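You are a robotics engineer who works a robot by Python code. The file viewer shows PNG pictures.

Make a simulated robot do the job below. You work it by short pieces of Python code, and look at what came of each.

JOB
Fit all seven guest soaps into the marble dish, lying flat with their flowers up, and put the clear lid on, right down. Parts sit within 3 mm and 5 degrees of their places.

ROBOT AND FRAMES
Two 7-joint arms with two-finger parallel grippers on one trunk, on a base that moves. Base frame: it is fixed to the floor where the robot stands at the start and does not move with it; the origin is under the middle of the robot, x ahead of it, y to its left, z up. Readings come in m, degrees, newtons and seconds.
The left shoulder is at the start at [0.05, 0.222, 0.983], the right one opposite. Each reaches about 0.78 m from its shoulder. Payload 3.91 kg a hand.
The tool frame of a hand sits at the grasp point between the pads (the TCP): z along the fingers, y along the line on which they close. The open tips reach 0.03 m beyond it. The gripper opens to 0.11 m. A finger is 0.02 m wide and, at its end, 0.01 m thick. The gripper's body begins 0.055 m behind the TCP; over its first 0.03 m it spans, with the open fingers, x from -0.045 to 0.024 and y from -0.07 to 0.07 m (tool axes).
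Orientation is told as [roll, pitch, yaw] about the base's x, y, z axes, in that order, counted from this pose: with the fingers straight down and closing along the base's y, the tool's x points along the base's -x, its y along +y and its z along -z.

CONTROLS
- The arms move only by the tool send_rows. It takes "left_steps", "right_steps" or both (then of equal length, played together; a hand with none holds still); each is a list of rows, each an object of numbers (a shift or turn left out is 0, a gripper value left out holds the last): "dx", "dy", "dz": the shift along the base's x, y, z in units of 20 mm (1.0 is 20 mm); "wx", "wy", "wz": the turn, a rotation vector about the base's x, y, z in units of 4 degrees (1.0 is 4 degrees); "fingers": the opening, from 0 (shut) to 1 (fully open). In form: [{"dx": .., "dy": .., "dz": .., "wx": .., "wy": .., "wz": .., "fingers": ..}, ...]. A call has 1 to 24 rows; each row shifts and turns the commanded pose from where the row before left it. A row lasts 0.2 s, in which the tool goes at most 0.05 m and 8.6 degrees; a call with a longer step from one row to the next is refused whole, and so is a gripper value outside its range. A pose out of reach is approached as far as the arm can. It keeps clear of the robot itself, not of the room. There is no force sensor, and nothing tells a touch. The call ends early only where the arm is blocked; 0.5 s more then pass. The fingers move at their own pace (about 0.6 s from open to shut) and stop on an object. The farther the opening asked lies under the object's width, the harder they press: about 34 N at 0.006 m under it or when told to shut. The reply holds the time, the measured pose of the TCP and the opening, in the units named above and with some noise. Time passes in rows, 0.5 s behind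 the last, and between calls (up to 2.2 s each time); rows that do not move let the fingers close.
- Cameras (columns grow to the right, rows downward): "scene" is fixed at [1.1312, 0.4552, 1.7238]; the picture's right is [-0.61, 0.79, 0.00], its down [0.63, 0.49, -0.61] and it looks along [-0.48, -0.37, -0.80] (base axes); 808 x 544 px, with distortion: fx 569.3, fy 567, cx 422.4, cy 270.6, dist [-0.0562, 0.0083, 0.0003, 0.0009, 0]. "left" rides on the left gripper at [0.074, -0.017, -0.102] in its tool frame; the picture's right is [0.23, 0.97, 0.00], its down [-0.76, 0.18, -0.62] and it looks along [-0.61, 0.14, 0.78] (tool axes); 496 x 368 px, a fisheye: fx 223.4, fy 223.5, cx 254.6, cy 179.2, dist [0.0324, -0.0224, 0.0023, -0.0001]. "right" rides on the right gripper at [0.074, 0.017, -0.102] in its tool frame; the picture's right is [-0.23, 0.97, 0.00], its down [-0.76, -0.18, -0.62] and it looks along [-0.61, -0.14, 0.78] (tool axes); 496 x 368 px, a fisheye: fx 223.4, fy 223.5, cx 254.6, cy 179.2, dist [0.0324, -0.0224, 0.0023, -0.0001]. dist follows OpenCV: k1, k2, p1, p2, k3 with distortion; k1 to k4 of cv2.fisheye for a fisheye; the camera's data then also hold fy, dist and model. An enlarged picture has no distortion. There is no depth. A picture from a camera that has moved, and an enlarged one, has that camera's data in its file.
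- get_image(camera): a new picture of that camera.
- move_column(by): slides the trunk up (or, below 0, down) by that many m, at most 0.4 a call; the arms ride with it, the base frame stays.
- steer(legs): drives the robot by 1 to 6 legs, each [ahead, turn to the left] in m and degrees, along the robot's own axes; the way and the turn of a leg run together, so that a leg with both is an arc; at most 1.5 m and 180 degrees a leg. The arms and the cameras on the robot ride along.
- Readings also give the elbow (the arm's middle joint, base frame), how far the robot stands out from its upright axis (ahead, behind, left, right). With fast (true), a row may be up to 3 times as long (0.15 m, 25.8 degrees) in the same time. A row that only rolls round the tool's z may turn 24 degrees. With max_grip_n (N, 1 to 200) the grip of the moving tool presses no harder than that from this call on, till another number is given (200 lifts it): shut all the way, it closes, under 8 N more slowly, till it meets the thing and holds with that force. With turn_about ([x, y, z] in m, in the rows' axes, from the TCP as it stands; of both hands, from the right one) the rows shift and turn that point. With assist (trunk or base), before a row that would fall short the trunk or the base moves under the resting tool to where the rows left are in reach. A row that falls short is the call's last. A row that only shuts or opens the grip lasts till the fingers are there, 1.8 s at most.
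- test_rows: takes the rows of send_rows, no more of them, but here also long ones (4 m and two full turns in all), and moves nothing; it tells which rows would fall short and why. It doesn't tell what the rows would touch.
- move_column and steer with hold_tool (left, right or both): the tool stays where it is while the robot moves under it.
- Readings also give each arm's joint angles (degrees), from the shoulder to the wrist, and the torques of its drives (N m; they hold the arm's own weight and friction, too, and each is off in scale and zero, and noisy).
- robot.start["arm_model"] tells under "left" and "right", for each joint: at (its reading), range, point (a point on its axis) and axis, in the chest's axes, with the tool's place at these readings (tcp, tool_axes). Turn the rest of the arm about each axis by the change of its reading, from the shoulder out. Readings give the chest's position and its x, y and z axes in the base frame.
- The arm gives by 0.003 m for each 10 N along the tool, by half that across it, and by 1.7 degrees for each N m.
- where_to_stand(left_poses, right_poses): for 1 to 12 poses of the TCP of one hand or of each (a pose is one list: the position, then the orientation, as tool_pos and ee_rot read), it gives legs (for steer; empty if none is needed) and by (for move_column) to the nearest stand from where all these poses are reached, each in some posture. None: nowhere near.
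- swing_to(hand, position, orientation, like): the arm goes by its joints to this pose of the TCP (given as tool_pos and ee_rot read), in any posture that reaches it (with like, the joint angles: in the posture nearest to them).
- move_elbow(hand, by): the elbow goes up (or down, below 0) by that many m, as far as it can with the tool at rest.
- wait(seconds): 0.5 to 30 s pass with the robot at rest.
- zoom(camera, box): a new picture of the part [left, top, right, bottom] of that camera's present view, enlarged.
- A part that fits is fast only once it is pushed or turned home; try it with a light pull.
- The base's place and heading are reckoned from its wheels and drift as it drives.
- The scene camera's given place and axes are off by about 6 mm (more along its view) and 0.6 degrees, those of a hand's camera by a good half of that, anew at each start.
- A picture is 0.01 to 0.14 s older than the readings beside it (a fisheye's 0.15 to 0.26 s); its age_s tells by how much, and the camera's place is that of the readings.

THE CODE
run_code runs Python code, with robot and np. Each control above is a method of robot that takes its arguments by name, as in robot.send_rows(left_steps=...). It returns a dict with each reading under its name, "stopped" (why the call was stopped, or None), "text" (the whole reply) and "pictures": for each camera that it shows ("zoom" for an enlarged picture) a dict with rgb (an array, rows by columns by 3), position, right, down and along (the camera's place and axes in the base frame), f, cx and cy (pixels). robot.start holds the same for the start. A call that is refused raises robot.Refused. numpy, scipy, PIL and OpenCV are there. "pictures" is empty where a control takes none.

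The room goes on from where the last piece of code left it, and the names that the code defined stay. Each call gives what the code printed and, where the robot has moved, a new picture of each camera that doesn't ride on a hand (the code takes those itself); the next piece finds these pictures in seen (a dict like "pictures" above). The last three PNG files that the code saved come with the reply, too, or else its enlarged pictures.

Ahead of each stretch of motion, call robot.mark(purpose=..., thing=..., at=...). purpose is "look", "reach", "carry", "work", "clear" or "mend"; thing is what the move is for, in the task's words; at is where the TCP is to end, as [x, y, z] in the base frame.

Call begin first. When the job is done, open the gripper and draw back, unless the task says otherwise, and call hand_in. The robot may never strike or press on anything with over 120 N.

Request:
begin()

```text
The code runs in /workdir/runs/start0.
time_s: 0.0
left_tool_pos: [0.3581, 0.187, 1.1756]
left_ee_rot: [0.0, -0.1, 0.2]
left_gripper_width: 0.1099
left_joint angles: [157.7, 28.3, -118.6, 73.5, 143.1, -115.2, 42.2]
left_joint torques: [7.55, -1.48, 3.15, -3.08, 0.11, 0.04, 0.12]
left_elbow: [0.1623, 0.3481, 1.2304]
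right_tool_pos: [0.3832, -0.1255, 1.128]
right_ee_rot: [0.0, 0.0, -0.1]
right_gripper_width: 0.1102
right_joint angles: [136.9, 26.5, -92.9, 77.4, -50.5, 115.2, -120.9]
right_joint torques: [11.66, -1.14, 4.9, -2.85, -0.05, 0.01, 0.02]
right_elbow: [0.2396, -0.3368, 1.1819]
trunk travel left (down, up): [-0.225, 0.257]
robot x, y, heading: [-0.001, -0.0015, 0.2]
stands out: [0.43, 0.293, 0.422, 0.401]
chest position: [-0.0, -0.0002, 0.9831]
chest axes: [[1.0, 0.0, 0.0], [0.0, 1.0, 0.0], [0.0, 0.0, 1.0]]
at 0 s; pictures: scene
```

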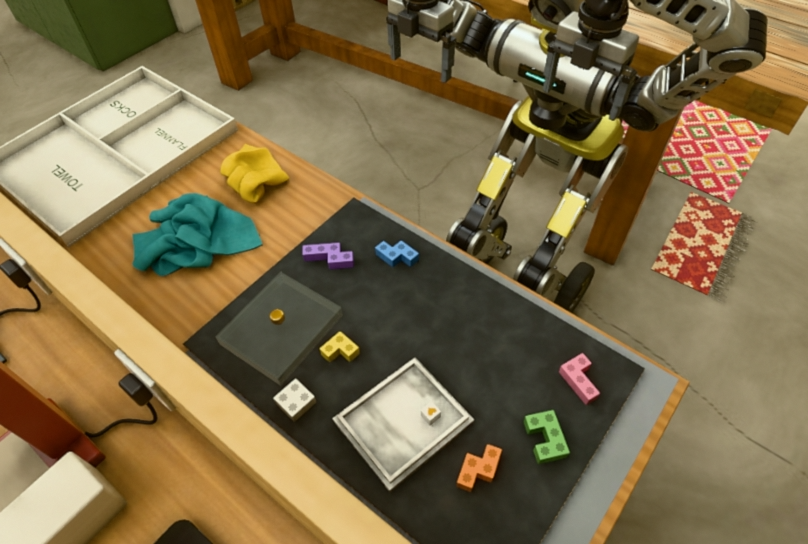

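```python
from PIL import Image
import cv2, os, json
print(robot.start.keys())
print(robot.start['arm_model'])
def save(p,name,scale=1):
    im=Image.fromarray(p['rgb'])
    if scale!=1: im=im.resize((int(im.width*scale),int(im.height*scale)),Image.LANCZOS)
    im.save(name)
def info(p): return {k:v for k,v in p.items() if k!='rgb'}
S0=robot.start['pictures']['scene']
print(info(S0))
r=robot.zoom(camera='scene',box=[320,340,490,500]); Zd=r['pictures']['zoom']; print(info(Zd), Zd['rgb'].shape); save(Zd,'zd.png')
L0=robot.get_image(camera='left')['pictures']['left']; save(L0,'l0.png',2);print(info(L0))
R0=robot.get_image(camera='right')['pictures']['right']; save(R0,'r0.png',2);print(info(R0))
```

```text
dict_keys(['stopped', 'text', 'time_s', 'left_tool_pos', 'left_ee_rot', 'left_gripper_width', 'left_joint angles', 'left_joint torques', 'left_elbow', 'right_tool_pos', 'right_ee_rot', 'right_gripper_width', 'right_joint angles', 'right_joint torques', 'right_elbow', 'trunk travel left (down, up)', 'robot x, y, heading', 'stands out', 'chest position', 'chest axes', 'pictures', 'arm_model'])
{'left': {'at': [157.68, 28.3, -118.62, 73.54, 143.08, -115.17, 42.18], 'range': [[-66.0, 170.0], [-23.0, 147.0], [-147.0, 147.0], [2.0, 144.0], [-164.0, 164.0], [-115.0, 115.0], [-172.0, 172.0]], 'point': [[0.05, 0.1578, 0.0], [0.05, 0.2222, 0.0], [0.0799, 0.2646, 0.0727], [0.1615, 0.3479, 0.2465], [0.2264, 0.3054, 0.3001], [0.3579, 0.1866, 0.3835], [0.3579, 0.1866, 0.3285]], 'axis': [[0.0, -1.0, 0.0], [-0.9251, 0.0, 0.3798], [-0.3344, -0.4741, -0.8145], [0.7258, 0.4218, -0.5435], [-0.6713, 0.6069, -0.4255], [-0.6705, -0.7419, -0.0002], [-0.0003, 0.0001, 1.0]], 'slides': [False, False, False, False, False, False, False], 'tcp': [0.358, 0.1866, 0.1935], 'tool_axes': [[-1.0, -0.0013,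 -0.0003], [-0.0013, 1.0, -0.0001], [0.0003, -0.0001, -1.0]]}, 'right': {'at': [136.92, 26.48, -92.91, 77.43, -50.54, 115.16, -120.91], 'range': [[-66.0, 170.0], [-23.0, 147.0], [-147.0, 147.0], [2.0, 144.0], [-164.0, 164.0], [-115.0, 115.0], [-172.0, 172.0]], 'point': [[0.05, -0.1578, 0.0], [0.05, -0.2222, 0.0], [0.1046, -0.2621, 0.0584], [0.2388, -0.3371, 0.2004], [0.2922, -0.2782, 0.2511], [0.3835, -0.1263, 0.3345], [0.3835, -0.1263, 0.2795]], 'axis': [[0.0, -1.0, 0.0], [0.7304, 0.0, -0.683], [0.6114, -0.4459, 0.6538], [-0.714, 0.0455, 0.6987], [0.4662, 0.7754, 0.4259], [-0.8571, 0.5152, 0.0002], [0.0003, 0.0008, -1.0]], 'slides': [False, False, False, False, False, False, False], 'tcp': [0.3835, -0.1262, 0.1445], 'tool_axes': [[-1.0, 0.0018, -0.0003], [0.0018, 1.0, 0.0008], [0.0003, 0.0008, -1.0]]}}
{'position': array([1.1312, 0.4552, 1.7238]), 'right': array([-0.6137,  0.7895,  0.    ]), 'down': array([ 0.6277,  0.488 , -0.6065]), 'along': array([-0.4789, -0.3722, -0.7951]), 'f': 569.3, 'cx': 422.4, 'cy': 270.6, 'fy': 567.0, 'dist': array([-0.0562,  0.0083,  0.0003,  0.0009,  0.    ]), 'model': 'radial', 'age_s': 0.088}
{'position': array([1.1312, 0.4552, 1.7238]), 'right': array([-0.6137,  0.7895,  0.    ]), 'down': array([ 0.6277,  0.488 , -0.6065]), 'along': array([-0.4789, -0.3722, -0.7951]), 'f': 1902.2, 'cx': 463.1, 'cy': -233.0, 'age_s': 0.088} (545, 808, 3)
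{'position': array([0.2843, 0.1698, 1.2772]), 'right': array([-2.277e-01,  9.738e-01, -3.000e-04]), 'down': array([0.7612, 0.1782, 0.6235]), 'along': array([ 0.6073,  0.1417, -0.7818]), 'f': 223.4, 'cx': 254.6, 'cy': 179.2, 'fy': 223.5, 'dist': array([ 0.0324, -0.0224,  0.0023, -0.0001]), 'model': 'fisheye', 'age_s': 0.209}
{'position': array([ 0.3092, -0.1078,  1.2293]), 'right': array([2.296e-01, 9.732e-01, 3.000e-04]), 'down': array([ 0.7618, -0.1799,  0.6223]), 'along': array([ 0.6058, -0.1427, -0.7828]), 'f': 223.4, 'cx': 254.6, 'cy': 179.2, 'fy': 223.5, 'dist': array([ 0.0324, -0.0224,  0.0023, -0.0001]), 'model': 'fisheye', 'age_s': 0.22}
at 0 s; pictures: zd.png, l0.png, r0.png
```

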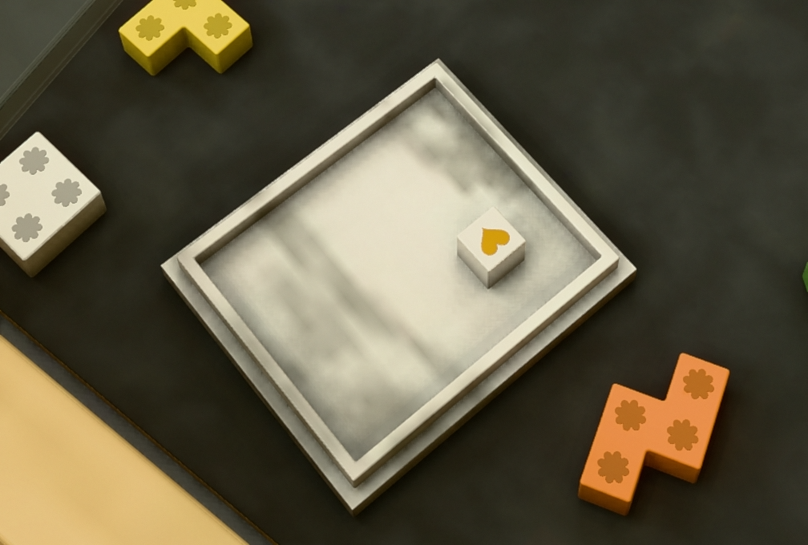

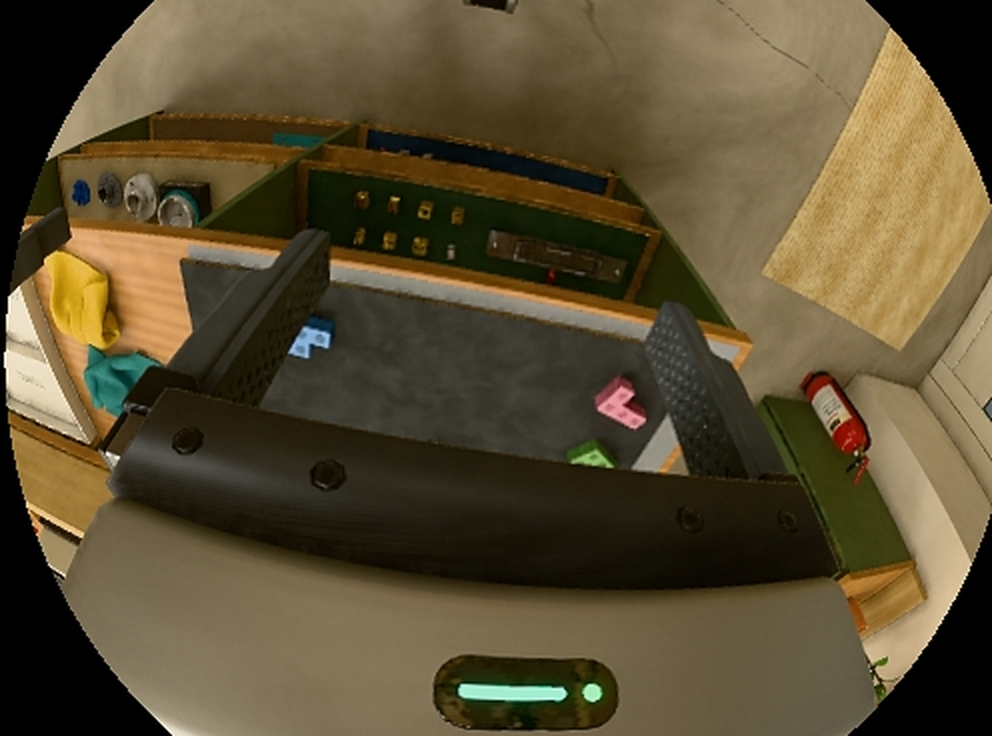

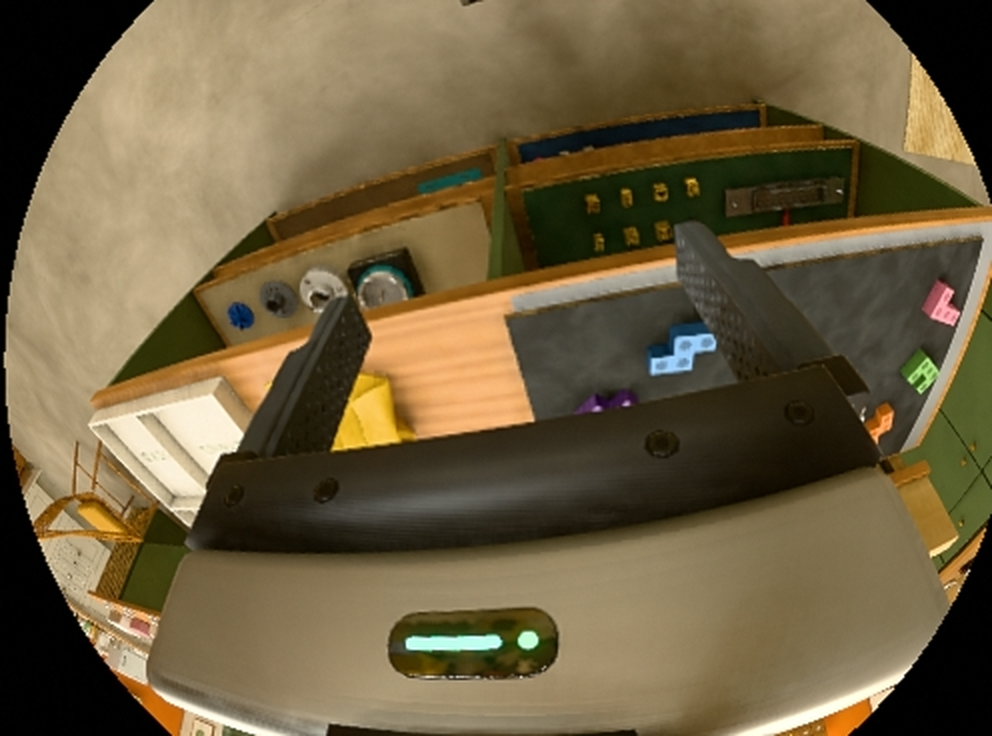

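```python
def zoom(cam,box):
    return robot.zoom(camera=cam,box=box)['pictures']['zoom']
Za=zoom('scene',[290,215,430,309]); save(Za,'za.png')
Zb=zoom('scene',[200,260,410,430]); save(Zb,'zb.png')
Zc=zoom('scene',[440,340,640,500]); save(Zc,'zc.png')
for z in (Za,Zb,Zc): print(info(z))
```

```text
{'position': array([1.1312, 0.4552, 1.7238]), 'right': array([-0.6137,  0.7895,  0.    ]), 'down': array([ 0.6277,  0.488 , -0.6065]), 'along': array([-0.4789, -0.3722, -0.7951]), 'f': 3272.3, 'cx': 764.0, 'cy': 322.4, 'age_s': 0.088}
{'position': array([1.1312, 0.4552, 1.7238]), 'right': array([-0.6137,  0.7895,  0.    ]), 'down': array([ 0.6277,  0.488 , -0.6065]), 'along': array([-0.4789, -0.3722, -0.7951]), 'f': 1794.0, 'cx': 778.8, 'cy': 34.0, 'age_s': 0.088}
{'position': array([1.1312, 0.4552, 1.7238]), 'right': array([-0.6137,  0.7895,  0.    ]), 'down': array([ 0.6277,  0.488 , -0.6065]), 'along': array([-0.4789, -0.3722, -0.7951]), 'f': 1888.0, 'cx': 8.2, 'cy': -231.3, 'age_s': 0.088}
at 0 s; pictures: za.png, zb.png, zc.png
```

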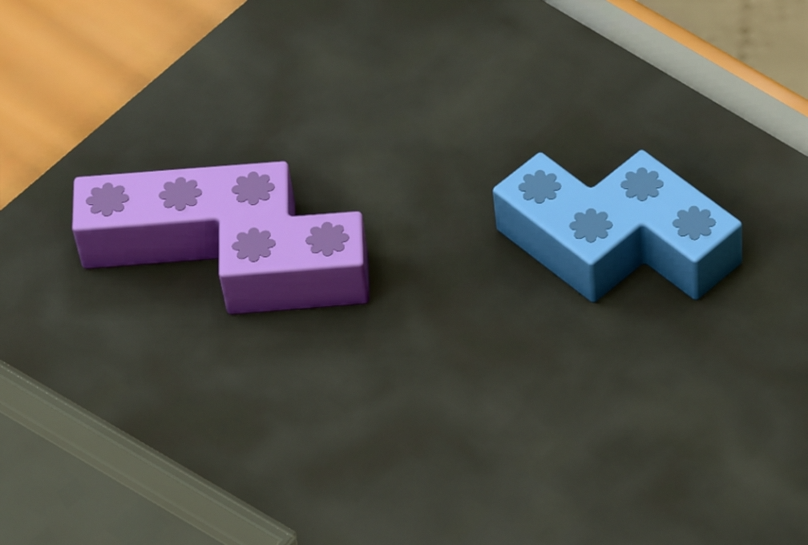

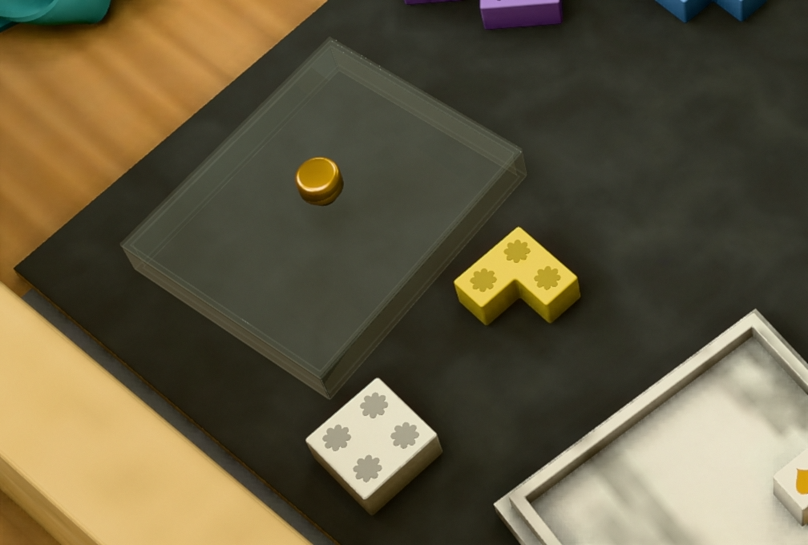

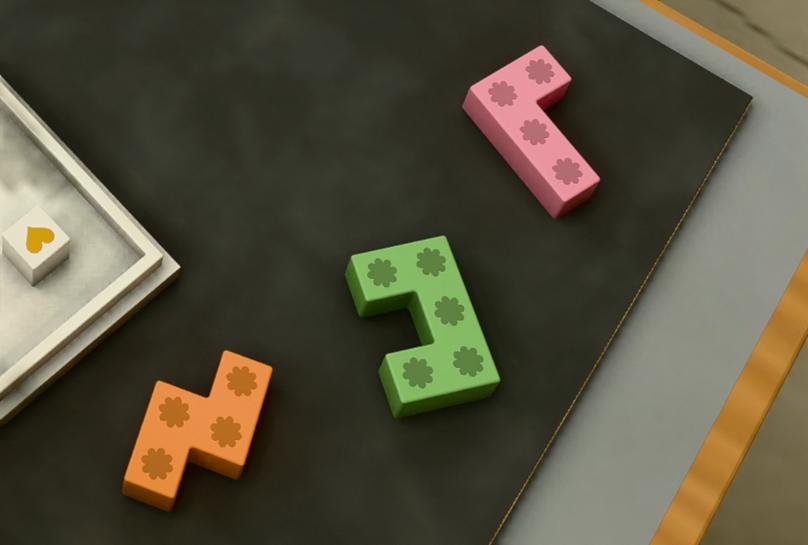

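```python
def ray(p,uv):
    uv=np.atleast_2d(np.array(uv,float))
    f=p['f'];fy=p.get('fy',f)
    K=np.array([[f,0,p['cx']],[0,fy,p['cy']],[0,0,1.]])
    m=p.get('model')
    if m=='fisheye':
        n=cv2.fisheye.undistortPoints(uv.reshape(-1,1,2),K,np.array(p['dist'],float)).reshape(-1,2)
    elif m=='radial':
        n=cv2.undistortPoints(uv.reshape(-1,1,2),K,np.array(p['dist'],float)).reshape(-1,2)
    else:
        n=np.c_[(uv[:,0]-p['cx'])/f,(uv[:,1]-p['cy'])/fy]
    d=n[:,:1]*p['right']+n[:,1:]*p['down']+p['along']
    return d/np.linalg.norm(d,axis=1,keepdims=True)
def onz(p,uv,z):
    d=ray(p,uv); t=(z-p['position'][2])/d[:,2]
    return p['position']+d*t[:,None]
def proj(p,X):
    X=np.atleast_2d(np.array(X,float))-p['position']
    c=np.c_[X@p['right'],X@p['down'],X@p['along']]
    f=p['f'];fy=p.get('fy',f)
    K=np.array([[f,0,p['cx']],[0,fy,p['cy']],[0,0,1.]])
    m=p.get('model')
    if m=='fisheye':
        r=np.hypot(c[:,0],c[:,1]); th=np.arctan2(r,c[:,2]); k=p['dist']
        td=th*(1+k[0]*th**2+k[1]*th**4+k[2]*th**6+k[3]*th**8)
        s=td/np.maximum(r,1e-12)
        return np.c_[f*c[:,0]*s+p['cx'],fy*c[:,1]*s+p['cy']]
    if m=='radial':
        return cv2.projectPoints(c.reshape(-1,1,3),np.zeros(3),np.zeros(3),K,np.array(p['dist'],float))[0].reshape(-1,2)
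    return np.c_[f*c[:,0]/c[:,2]+p['cx'],fy*c[:,1]/c[:,2]+p['cy']]
def tri(obs):
    A=np.zeros((3,3));b=np.zeros(3)
    for p,uv in obs:
        d=ray(p,uv)[0];M=np.eye(3)-np.outer(d,d);A+=M;b+=M@p['position']
    X=np.linalg.solve(A,b)
    return X,[np.linalg.norm(np.cross(X-p['position'],ray(p,uv)[0])) for p,uv in obs]
ZR=zoom('right',[280,140,380,215]); save(ZR,'zr.png')
ZL=zoom('left',[260,170,360,245]); save(ZL,'zl.png')
ZL2=zoom('left',[110,130,210,205]); save(ZL2,'zl2.png')
for z in (ZR,ZL,ZL2): print(info(z), z['rgb'].shape)
```

```text
{'position': array([ 0.3092, -0.1078,  1.2293]), 'right': array([2.296e-01, 9.732e-01, 3.000e-04]), 'down': array([ 0.7618, -0.1799,  0.6223]), 'along': array([ 0.6058, -0.1427, -0.7828]), 'f': 962.4, 'cx': -110.0, 'cy': 256.2, 'age_s': 0.22} (496, 496, 3)
{'position': array([0.2843, 0.1698, 1.2772]), 'right': array([-2.277e-01,  9.738e-01, -3.000e-04]), 'down': array([0.7612, 0.1782, 0.6235]), 'along': array([ 0.6073,  0.1417, -0.7818]), 'f': 995.8, 'cx': -24.3, 'cy': 107.8, 'age_s': 0.209} (496, 496, 3)
{'position': array([0.2843, 0.1698, 1.2772]), 'right': array([-2.277e-01,  9.738e-01, -3.000e-04]), 'down': array([0.7612, 0.1782, 0.6235]), 'along': array([ 0.6073,  0.1417, -0.7818]), 'f': 888.9, 'cx': 675.7, 'cy': 303.4, 'age_s': 0.209} (496, 496, 3)
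at 0 s; pictures: zr.png, zl.png, zl2.png
```

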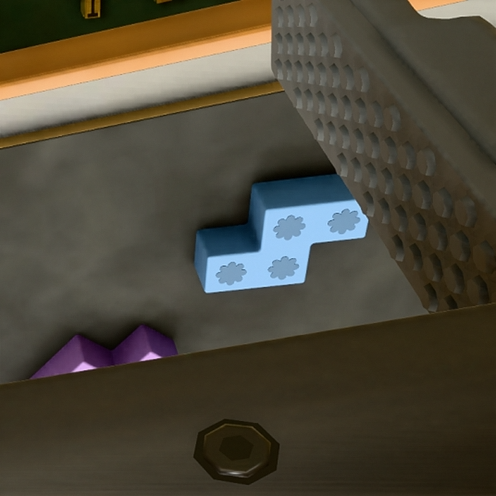

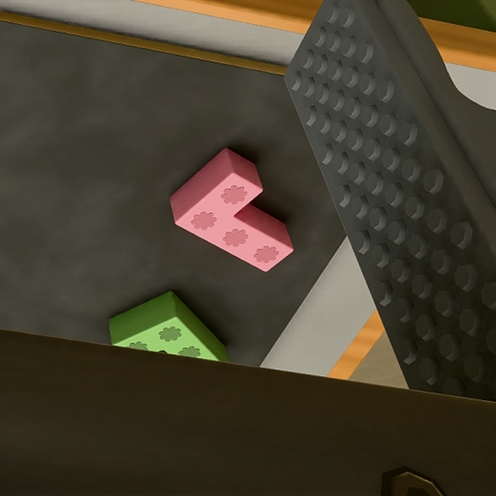

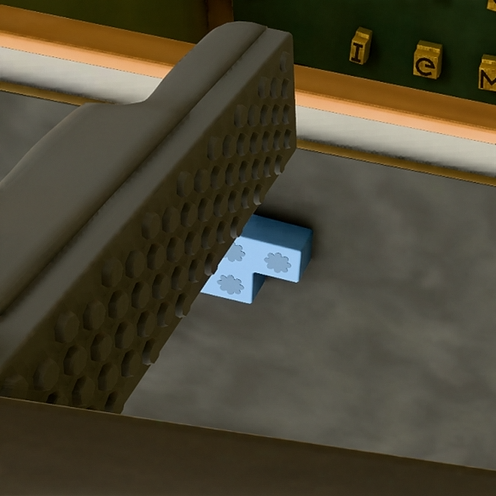

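```python
np.set_printoptions(precision=4,suppress=True,linewidth=150)
for a,b in zip([(540,186),(591,225),(642,184),(694,222)],[(231,273),(284,268),(289,227),(344,221)]):
    print('blue S-R',*tri([(Za,a),(ZR,b)]))
print('blue S-L',*tri([(Za,(694,222)),(ZL2,(278,262))]))
print('blue S-L',*tri([(Za,(591,225)),(ZL2,(231,284))]))
print('blue R-L',*tri([(ZR,(344,221)),(ZL2,(278,262))]))
print('blue R-L',*tri([(ZR,(284,268)),(ZL2,(231,284))]))
for a,b in zip([(540,71),(502,93),(535,131),(567,171)],[(234,195),(204,220),(235,237),(266,254)]):
    print('pink',*tri([(Zc,a),(ZL,b)]))
```

```text
blue S-R [ 0.625  -0.0245  0.886 ] [np.float64(0.006469897364079337), np.float64(0.006469897364079337)]
blue S-R [ 0.6273 -0.0006  0.8862] [np.float64(0.006372877232570391), np.float64(0.006372877232570404)]
blue S-R [0.6033 0.0012 0.8862] [np.float64(0.006171954683503863), np.float64(0.006171954683503943)]
blue S-R [0.6053 0.0249 0.8863] [np.float64(0.00610384439693339), np.float64(0.0061038443969332005)]
blue S-L [0.6091 0.0223 0.8874] [np.float64(0.0020578863433638943), np.float64(0.002057886343363879)]
blue S-L [ 0.6308 -0.0038  0.8872] [np.float64(0.0020540930823197737), np.float64(0.002054093082319698)]
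blue R-L [0.5992 0.0275 0.8936] [np.float64(0.0030053923053293898), np.float64(0.0030053923053293325)]
blue R-L [0.6199 0.0024 0.894 ] [np.float64(0.002911132720285468), np.float64(0.002911132720285408)]
pink [0.614  0.3887 0.8874] [np.float64(0.0007832064070197862), np.float64(0.0007832064070196985)]
pink [0.636  0.3799 0.8869] [np.float64(0.0010370521280861854), np.float64(0.0010370521280862266)]
pink [0.6446 0.4022 0.8869] [np.float64(0.0005625463998410917), np.float64(0.000562546399840928)]
pink [0.6537 0.4246 0.8867] [np.float64(0.0007621311758909896), np.float64(0.0007621311758908924)]
at 0 s; pictures: none, as the robot has not moved
```

```python
def topview(p,x0,x1,y0,y1,z,res=0.0005):
    # image: up = +x, right = -y
    xs=np.arange(x1,x0,-res); ys=np.arange(y1,y0,-res)
    X,Y=np.meshgrid(xs,ys,indexing='ij')
    P=np.c_[X.ravel(),Y.ravel(),np.full(X.size,z)]
    uv=proj(p,P).astype(np.float32).reshape(X.shape+(2,))
    return cv2.remap(np.ascontiguousarray(p['rgb']),uv[...,0],uv[...,1],cv2.INTER_CUBIC)
def grid(im,x0,x1,y0,y1,res,step=0.05):
    im=im.copy()
    for x in np.arange(np.ceil(x0/step)*step,x1,step):
        r=int(round((x1-x)/res)); cv2.line(im,(0,r),(12,r),(255,0,0),1); cv2.putText(im,'%.2f'%x,(14,r+4),0,0.4,(255,255,255),1)
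    for y in np.arange(np.ceil(y0/step)*step,y1,step):
        c=int(round((y1-y)/res)); cv2.line(im,(c,0),(c,12),(255,0,0),1); cv2.putText(im,'%.2f'%y,(c-14,24),0,0.4,(255,255,255),1)
    return im
Zall=zoom('scene',[180,190,660,544])
im=topview(Zall,0.52,0.98,-0.15,0.52,0.888,0.0006); Image.fromarray(grid(im,0.52,0.98,-0.15,0.52,0.0006)).save('top.png')
Zd2=zoom('scene',[330,352,480,494]); save(Zd2,'zd2.png'); 
Zlid=zoom('scene',[210,265,350,390]); save(Zlid,'zlid.png')
```

```text
at 0 s; pictures: top.png, zd2.png, zlid.png
```

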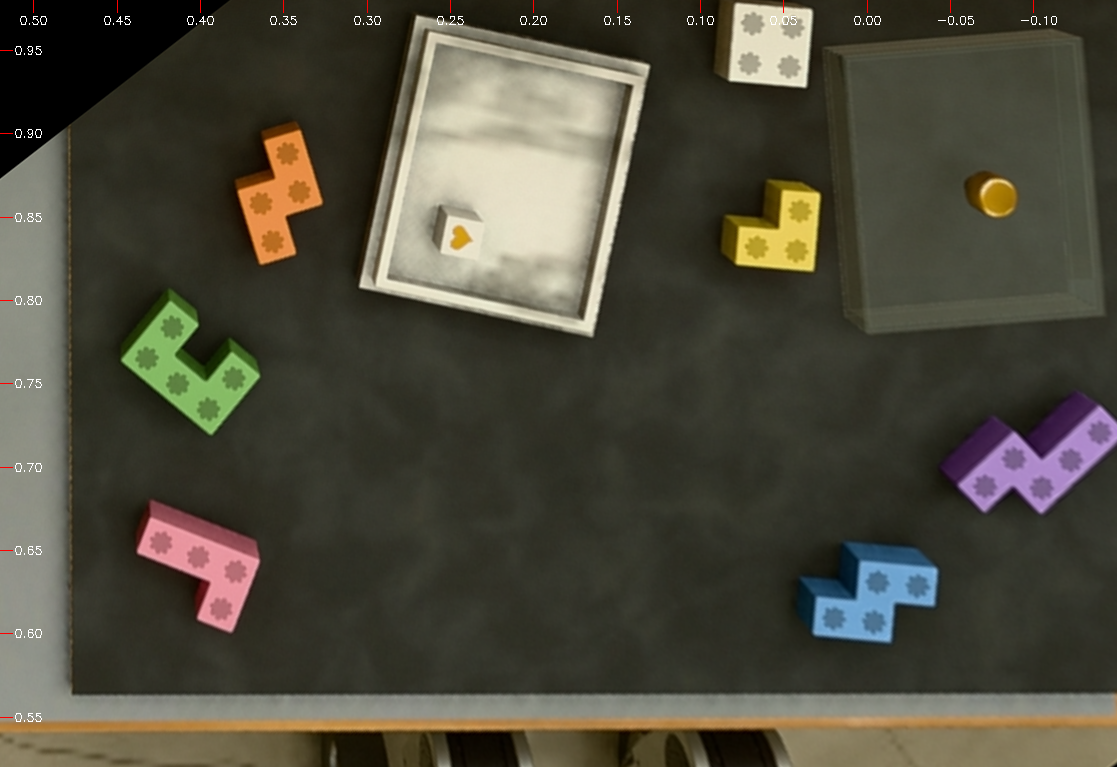

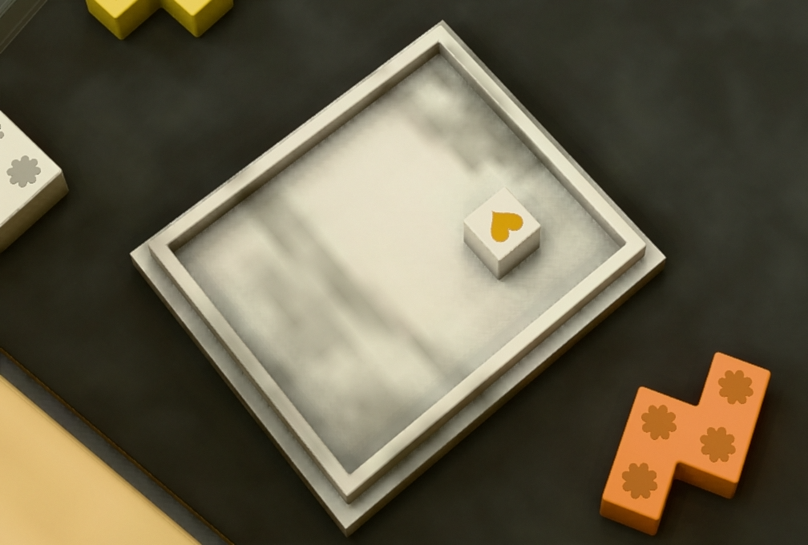

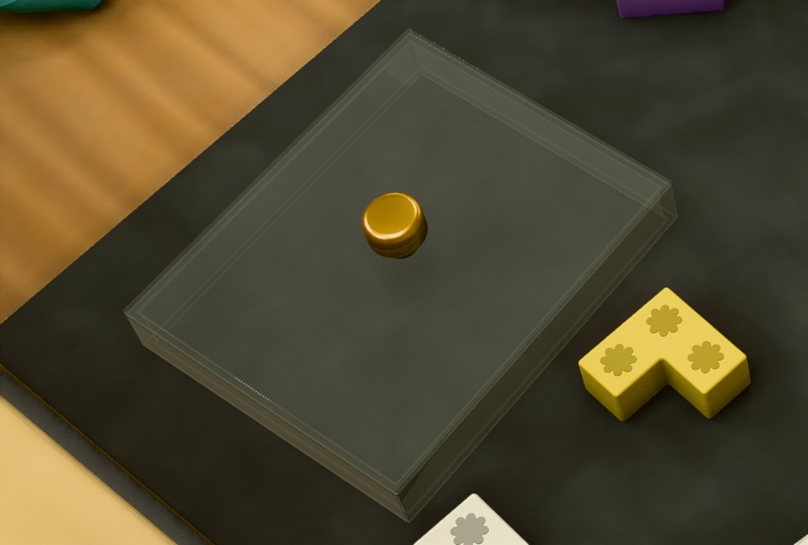

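```python
def crop(p,box,name,scale=4,marks=None):
    l,t,r,b=box
    im=Image.fromarray(p['rgb']).crop(box).resize(((r-l)*scale,(b-t)*scale),Image.BICUBIC)
    a=np.array(im)
    if marks is not None:
        for u,v in marks: cv2.circle(a,(int(round((u-l+0.5)*scale-0.5)),int(round((v-t+0.5)*scale-0.5))),2,(255,0,0),-1)
    Image.fromarray(a).save(name)
Zp=zoom('scene',[395,385,485,445]); save(Zp,'zp.png'); print(info(Zp))
Zq=zoom('scene',[345,440,435,500]); save(Zq,'zq.png'); print(info(Zq))
Zq2=zoom('scene',[370,350,460,410]); save(Zq2,'zq2.png'); print(info(Zq2))
Zq3=zoom('scene',[320,390,410,450]); print(info(Zq3))
```

```text
{'position': array([1.1312, 0.4552, 1.7238]), 'right': array([-0.6137,  0.7895,  0.    ]), 'down': array([ 0.6277,  0.488 , -0.6065]), 'along': array([-0.4789, -0.3722, -0.7951]), 'f': 5086.4, 'cx': 246.2, 'cy': -1028.2, 'age_s': 0.088}
{'position': array([1.1312, 0.4552, 1.7238]), 'right': array([-0.6137,  0.7895,  0.    ]), 'down': array([ 0.6277,  0.488 , -0.6065]), 'along': array([-0.4789, -0.3722, -0.7951]), 'f': 5020.3, 'cx': 693.4, 'cy': -1506.8, 'age_s': 0.088}
{'position': array([1.1312, 0.4552, 1.7238]), 'right': array([-0.6137,  0.7895,  0.    ]), 'down': array([ 0.6277,  0.488 , -0.6065]), 'along': array([-0.4789, -0.3722, -0.7951]), 'f': 5091.4, 'cx': 471.1, 'cy': -712.6, 'age_s': 0.088}
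{'position': array([1.1312, 0.4552, 1.7238]), 'right': array([-0.6137,  0.7895,  0.    ]), 'down': array([ 0.6277,  0.488 , -0.6065]), 'along': array([-0.4789, -0.3722, -0.7951]), 'f': 5063.4, 'cx': 918.5, 'cy': -1069.2, 'age_s': 0.088}
at 0 s; pictures: zp.png, zq.png, zq2.png
```

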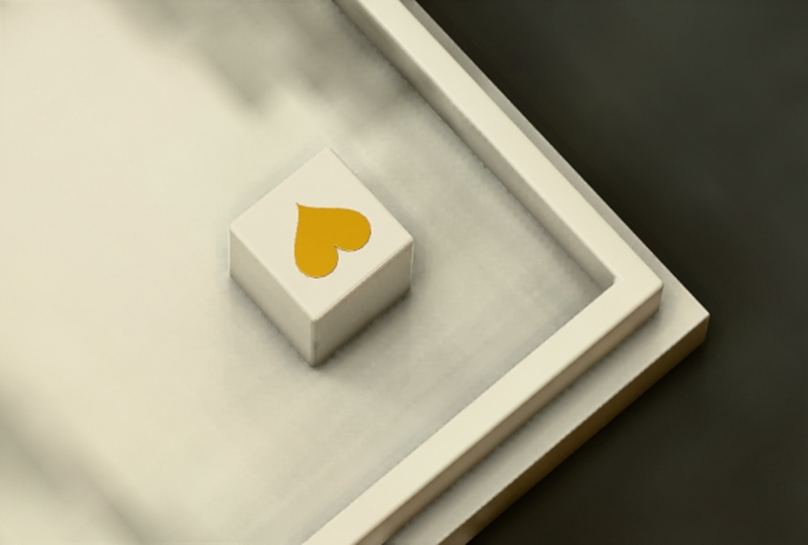

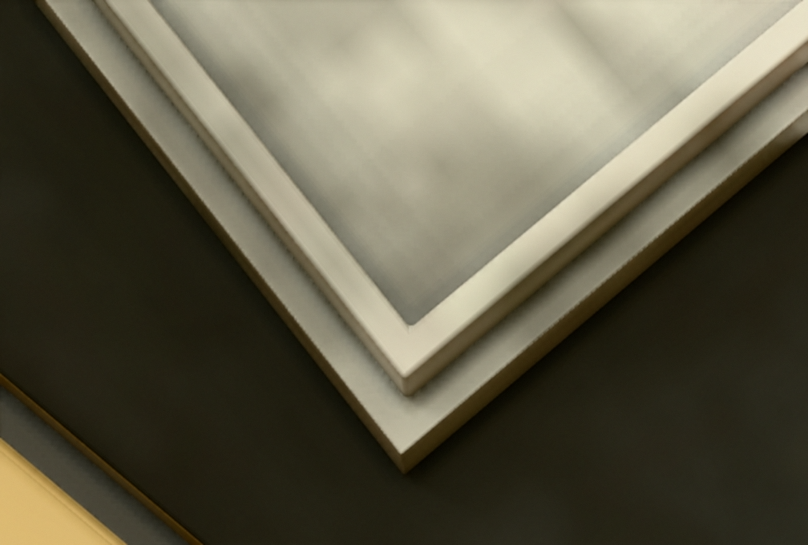

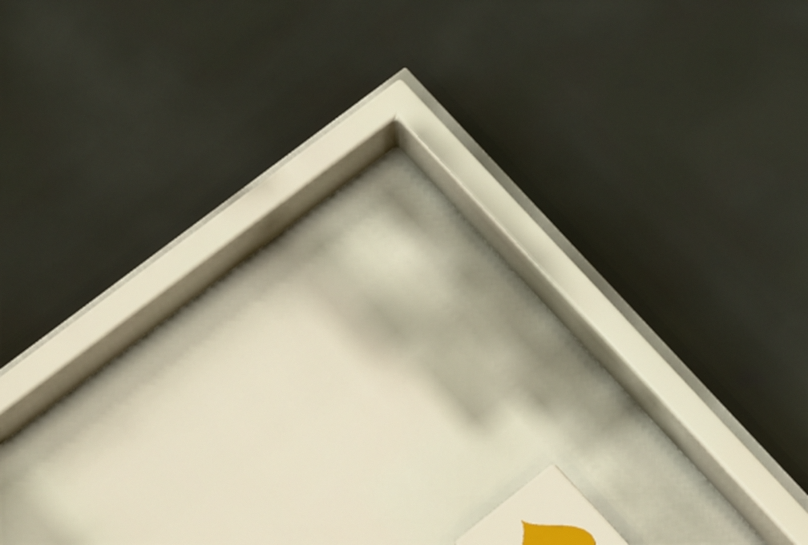

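```python
def hgt(p,top,bot,zb):
    B=onz(p,bot,zb)[0]; d=ray(p,top)[0]; o=p['position']
    t=((B[:2]-o[:2])@d[:2])/(d[:2]@d[:2]); return (o+t*d)[2]-zb
print('soap',hgt(Za,(220,275),(227,314),0.868),hgt(Za,(594,263),(596,303),0.868),hgt(Za,(697,260),(697,300),0.868))
print('slab',hgt(Zq,(405,455),(406,473),0.868),hgt(Zp,(709,315),(707,337),0.868))
print('rim out',hgt(Zq,(406,376),(407,396),0.876),hgt(Zp,(662,284),(660,308),0.876))
print('rim in',hgt(Zq2,(398,120),(399,148),0.876))
print('post',hgt(Zp,(315,318),(314,366),0.876))
print('lid',hgt(Zlid,(400,491),(409,522),0.868),hgt(Zlid,(671,181),(678,217),0.868),hgt(Zlid,(124,312),(141,345),0.868))
zr=0.886
ci=onz(Zd2,[(440,42),(627,244),(349,474),(169,246)],zr);co=onz(Zd2,[(440,28),(645,243),(348,497),(149,245)],zr);cs=onz(Zd2,[(443,20),(666,257),(347,534),(130,253)],0.876)
for c in (ci,co,cs): print(c, np.linalg.norm(c-np.roll(c,1,0),axis=1), c.mean(0))
pp=onz(Zp,[(330,147),(414,240),(315,318),(229,228)],0.896); print(pp,np.linalg.norm(pp-np.roll(pp,1,0),axis=1))
ex=(ci[3]-ci[0]+ci[2]-ci[1]);ex/=np.linalg.norm(ex); ey=np.array([-ex[1],ex[0],0])
print(np.degrees(np.arctan2(ex[1],ex[0])),(pp.mean(0)-ci.mean(0))@ex/0.024,(pp.mean(0)-ci.mean(0))@ey/0.024)
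cl=onz(Zlid,[(410,29),(671,181),(400,491),(124,312)],0.892);print(cl,np.linalg.norm(cl-np.roll(cl,1,0),axis=1),cl.mean(0))
```

```text
soap 0.020656696719178247 0.021262243234930756 0.021260689257610155
slab 0.009837918764581288 0.00955848488859734
rim out 0.010496228478290681 0.010288574603732115
rim in 0.010904413384952516
post 0.02100688851604615
lid 0.024419016266354454 0.026841692369784065 0.025172644580344516
[[0.7867 0.1706 0.886 ]
 [0.8124 0.2889 0.886 ]
 [0.9539 0.2583 0.886 ]
 [0.9285 0.1409 0.886 ]] [0.1449 0.121  0.1448 0.1201] [0.8704 0.2147 0.886 ]
[[0.7814 0.1664 0.886 ]
 [0.8075 0.2945 0.886 ]
 [0.9608 0.2635 0.886 ]
 [0.9332 0.1341 0.886 ]] [0.1553 0.1308 0.1564 0.1323] [0.8707 0.2146 0.886 ]
[[0.7732 0.1615 0.876 ]
 [0.8033 0.3029 0.876 ]
 [0.9696 0.2698 0.876 ]
 [0.9383 0.1265 0.876 ]] [0.1687 0.1446 0.1696 0.1468] [0.8711 0.2152 0.876 ]
[[0.8267 0.2371 0.896 ]
 [0.8315 0.2588 0.896 ]
 [0.8531 0.2539 0.896 ]
 [0.8493 0.2324 0.896 ]] [0.023  0.0223 0.0222 0.0219]
-12.018069895077499 -1.5007218005543546 0.9955121543458357
[[ 0.7924 -0.1388  0.892 ]
 [ 0.7813  0.0024  0.892 ]
 [ 0.9455  0.0172  0.892 ]
 [ 0.9584 -0.1251  0.892 ]] [0.1666 0.1416 0.165  0.1428] [ 0.8694 -0.0611  0.892 ]
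at 0 s; pictures: none, as the robot has not moved
```

```python
from scipy import ndimage as ndi
# rough flower positions from top view
def tv(c,r): return np.array([0.98-r*0.0006,0.52-c*0.0006,0.888])
rough={'orange':[(287,153),(299,191),(260,203),(272,241)],
'green':[(172,327),(147,358),(177,384),(208,409),(234,378)],
'pink':[(161,542),(198,557),(235,571),(221,609)],
'yellow':[(756,246),(797,250),(800,210)],
'white':[(752,22),(792,26),(790,66),(749,63)],
'blue':[(833,618),(874,622),(878,582),(917,585)],
'purple':[(985,486),(1014,458),(1042,488),(1071,460),(1099,432)]}
def flower(p,X,rad=0.0095,res=0.0002,it=3):
    X=np.array(X,float)
    for k in range(it):
        im=topview(p,X[0]-0.012,X[0]+0.012,X[1]-0.012,X[1]+0.012,X[2],res).astype(float)
        g=ndi.gaussian_filter(im.mean(2),1.0); n=g.shape[0]; m=g.shape[1]
        rr,cc=np.mgrid[:n,:m]; dx=0.012-rr*res; dy=0.012-cc*res; R=np.hypot(dx,dy)
        inner=np.median(g[R<0.004]); outer=np.median(g[(R>0.0083)&(R<0.0098)])
        M=(g<(inner+outer)/2)&(R<rad)
        M=ndi.binary_fill_holes(M); M=ndi.binary_opening(M,iterations=2)
        lab,_=ndi.label(M); l=lab[n//2,m//2]
        if l==0: return None,0
        M=lab==l
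        X[:2]+=[dx[M].mean(),dy[M].mean()]
    return X,np.sqrt(M.sum()*res*res/np.pi)
def zoom_at(cam,p,X,w=90,h=60):
    u,v=proj(p,X)[0]; H,W=p['rgb'].shape[:2]
    l=int(np.clip(u-w/2,0,W-w));t=int(np.clip(v-h/2,0,H-h))
    return zoom(cam,[l,t,l+w,t+h])
SZ={};FL={};obsS={}
for k,v in rough.items():
    P=np.array([tv(*a) for a in v]); z=zoom_at('scene',S0,P.mean(0),110,74); SZ[k]=z
    res=[flower(z,x) for x in P]; FL[k]=np.array([a[0] for a in res]); obsS[k]=proj(z,FL[k])
    print(k,FL[k][:,:2].round(4).tolist(),[round(a[1],4) for a in res],np.linalg.norm(np.diff(FL[k],axis=0),axis=1))
def shape(P):
    d=P[1,:2]-P[0,:2];a=np.arctan2(d[1],d[0]); c,s=np.cos(a),np.sin(a)
    q=(P[:,:2]-P[0,:2])@np.array([[c,-s],[s,c]])/0.024
    return np.round(q).astype(int)
SH={k:shape(v) for k,v in FL.items()}
def Rz2(a): c,s=np.cos(a),np.sin(a); return np.array([[c,-s],[s,c]])
def fitpose(k,P):
    q=SH[k]*1.0; qc=q-q.mean(0); pc=P[:,:2]-P[:,:2].mean(0)
    a=np.arctan2((qc[:,0]*pc[:,1]-qc[:,1]*pc[:,0]).sum(),(qc*pc).sum())
    s=((qc@Rz2(a).T)*pc).sum()/(qc**2).sum()
    return P.mean(0),np.degrees(a),s
for k in SH: print(k,SH[k].tolist(),fitpose(k,FL[k]))
def placements(k):
    out=[]
    for r in range(4):
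        q=np.round(SH[k]@Rz2(r*np.pi/2).T).astype(int); q=q-q.min(0)
        for i in range(6-q[:,0].max()):
            for j in range(5-q[:,1].max()):
                c=q+[i,j]; s=frozenset(map(tuple,c.tolist()))
                if (1,3) not in s and all(s!=o[0] for o in out): out.append((s,r,c))
    return out
PL={k:placements(k) for k in SH}
sols=[]
def solve(free,left,cur):
    if not left: sols.append(dict(cur)); return
    c=min(free)
    for k in left:
        for p in PL[k]:
            if c in p[0] and p[0]<=free: solve(free-p[0],left-{k},cur+[(k,p)])
solve(frozenset((i,j) for i in range(6) for j in range(5))-{(1,3)},set(SH),[])
print(len(sols))
for s in sols:
    g=[['#']*5 for _ in range(6)]
    for k,p in s.items():
        for i,j in p[0]: g[5-i][4-j]={'pink':'K','purple':'P'}.get(k,k[0].upper())
    print('\n'.join(' '.join(r) for r in g));print()
```

```text
orange [[0.8881, 0.3481], [0.8652, 0.3412], [0.8582, 0.3641], [0.8353, 0.3571]] [np.float64(0.0065), np.float64(0.0065), np.float64(0.0065), np.float64(0.0065)] [0.024  0.0239 0.024 ]
green [[0.7838, 0.4172], [0.7653, 0.4325], [0.75, 0.4141], [0.7347, 0.3956], [0.7532, 0.3803]] [np.float64(0.0066), np.float64(0.0066), np.float64(0.0066), np.float64(0.0066), np.float64(0.0066)] [0.0239 0.024  0.024  0.024 ]
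pink [[0.6548, 0.424], [0.6461, 0.4017], [0.6374, 0.3794], [0.615, 0.388]] [np.float64(0.0066), np.float64(0.0066), np.float64(0.0066), np.float64(0.0066)] [0.024 0.024 0.024]
yellow [[0.8319, 0.0668], [0.8298, 0.0429], [0.8538, 0.0408]] [np.float64(0.0066), np.float64(0.0066), np.float64(0.0066)] [0.024 0.024]
white [[0.9661, 0.0692], [0.964, 0.0452], [0.9401, 0.0473], [0.9422, 0.0712]] [np.float64(0.0066), np.float64(0.0066), np.float64(0.0066), np.float64(0.0066)] [0.024 0.024 0.024]
blue [[0.6093, 0.0205], [0.607, -0.0035], [0.631, -0.0057], [0.6287, -0.0296]] [np.float64(0.0067), np.float64(0.0067), np.float64(0.0067), np.float64(0.0066)] [0.0241 0.024  0.0241]
purple [[0.6884, -0.0702], [0.705, -0.0876], [0.6876, -0.1042], [0.7042, -0.1216], [0.7207, -0.139]] [np.float64(0.0067), np.float64(0.0067), np.float64(0.0067), np.float64(0.0067), np.float64(0.0067)] [0.024  0.0241 0.024  0.024 ]
orange [[0, 0], [1, 0], [1, -1], [2, -1]] (array([0.8617, 0.3526, 0.888 ]), np.float64(-163.0751523887014), np.float64(0.023961650468987433))
green [[0, 0], [1, 0], [1, 1], [1, 2], [0, 2]] (array([0.7574, 0.408 , 0.888 ]), np.float64(140.3320632155185), np.float64(0.023963283475690902))
pink [[0, 0], [1, 0], [2, 0], [2, -1]] (array([0.6383, 0.3983, 0.888 ]), np.float64(-111.29116697479523), np.float64(0.023975348167544413))
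yellow [[0, 0], [1, 0], [1, 1]] (array([0.8385, 0.0502, 0.888 ]), np.float64(-94.91929082797537), np.float64(0.02399782274423994))
white [[0, 0], [1, 0], [1, -1], [0, -1]] (array([0.9531, 0.0582, 0.888 ]), np.float64(-94.92191179876549), np.float64(0.02401440319916362))
blue [[0, 0], [1, 0], [1, 1], [2, 1]] (array([ 0.619 , -0.0046,  0.888 ]), np.float64(-95.38689069217929), np.float64(0.02403045650051815))
purple [[0, 0], [1, 0], [1, -1], [2, -1], [3, -1]] (array([ 0.7012, -0.1045,  0.888 ]), np.float64(-46.4314765958737), np.float64(0.024036368789376733))
1
K K B B O
K B B O O
K P G O G
P P G G G
P # Y W W
P Y Y W W
at 0 s; pictures: 022_zoom.png, 023_zoom.png, 024_zoom.png
```

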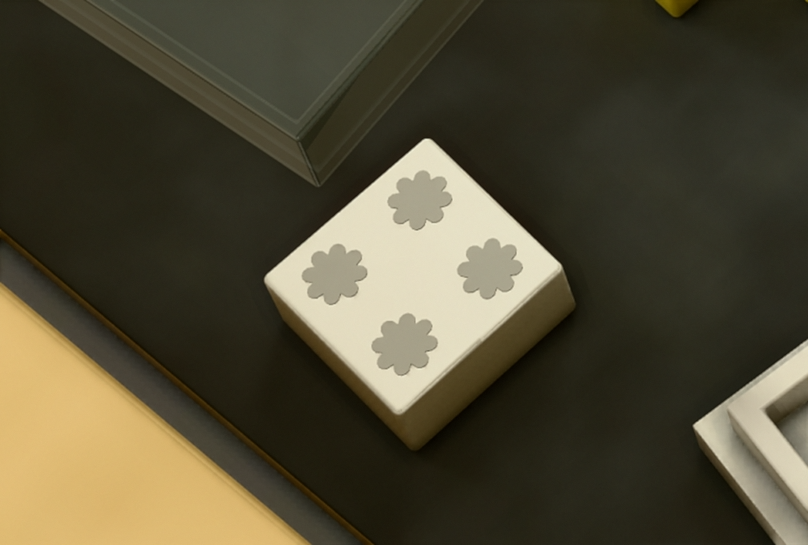

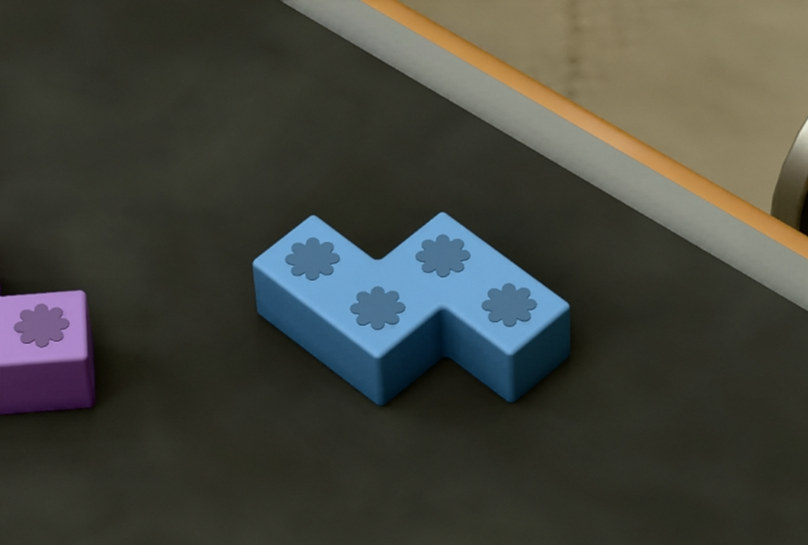

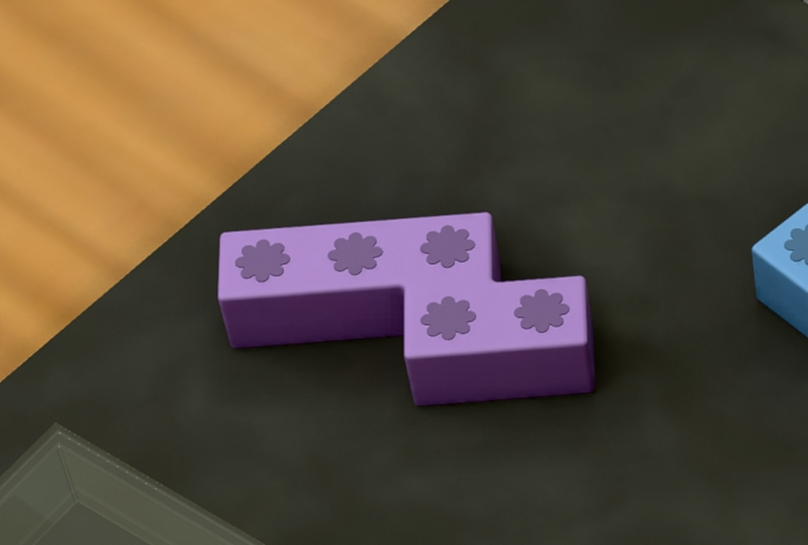

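```python
SOL=sols[0]
Zrob=zoom('scene',[400,0,680,330]); save(Zrob,'zrob.png',1.6); print(info(Zrob),Zrob['rgb'].shape)
ZLs=zoom('left',[130,0,380,170]); save(ZLs,'zls.png',1.6); print(info(ZLs),ZLs['rgb'].shape)
ZRs=zoom('right',[200,0,450,170]); save(ZRs,'zrs.png',1.6); print(info(ZRs),ZRs['rgb'].shape)
r=robot.where_to_stand(left_poses=[[0.862,0.353,0.91,0,0,0],[0.93,0.24,0.92,0,0,0],[0.638,0.398,0.91,0,0,0]],right_poses=[[0.953,0.058,0.91,0,0,0],[0.93,0.22,0.92,0,0,0],[0.62,0,0.91,0,0,0]])
print(r['text'])
```

```text
{'position': array([1.1312, 0.4552, 1.7238]), 'right': array([-0.6137,  0.7895,  0.    ]), 'down': array([ 0.6277,  0.488 , -0.6065]), 'along': array([-0.4789, -0.3722, -0.7951]), 'f': 916.8, 'cx': 210.2, 'cy': 448.0, 'age_s': 0.088} (545, 808, 3)
{'position': array([0.2843, 0.1698, 1.2772]), 'right': array([-0.2277,  0.9738, -0.0003]), 'down': array([0.7612, 0.1782, 0.6235]), 'along': array([ 0.6073,  0.1417, -0.7818]), 'f': 299.7, 'cx': 246.7, 'cy': 431.8, 'age_s': 0.209} (496, 496, 3)
{'position': array([ 0.3092, -0.1078,  1.2293]), 'right': array([0.2296, 0.9732, 0.0003]), 'down': array([ 0.7618, -0.1799,  0.6223]), 'along': array([ 0.6058, -0.1427, -0.7828]), 'f': 201.5, 'cx': 63.8, 'cy': 431.8, 'age_s': 0.22} (496, 496, 3)
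legs: None
by: None
at 0 s; pictures: scene, zrob.png, zls.png, zrs.png
```

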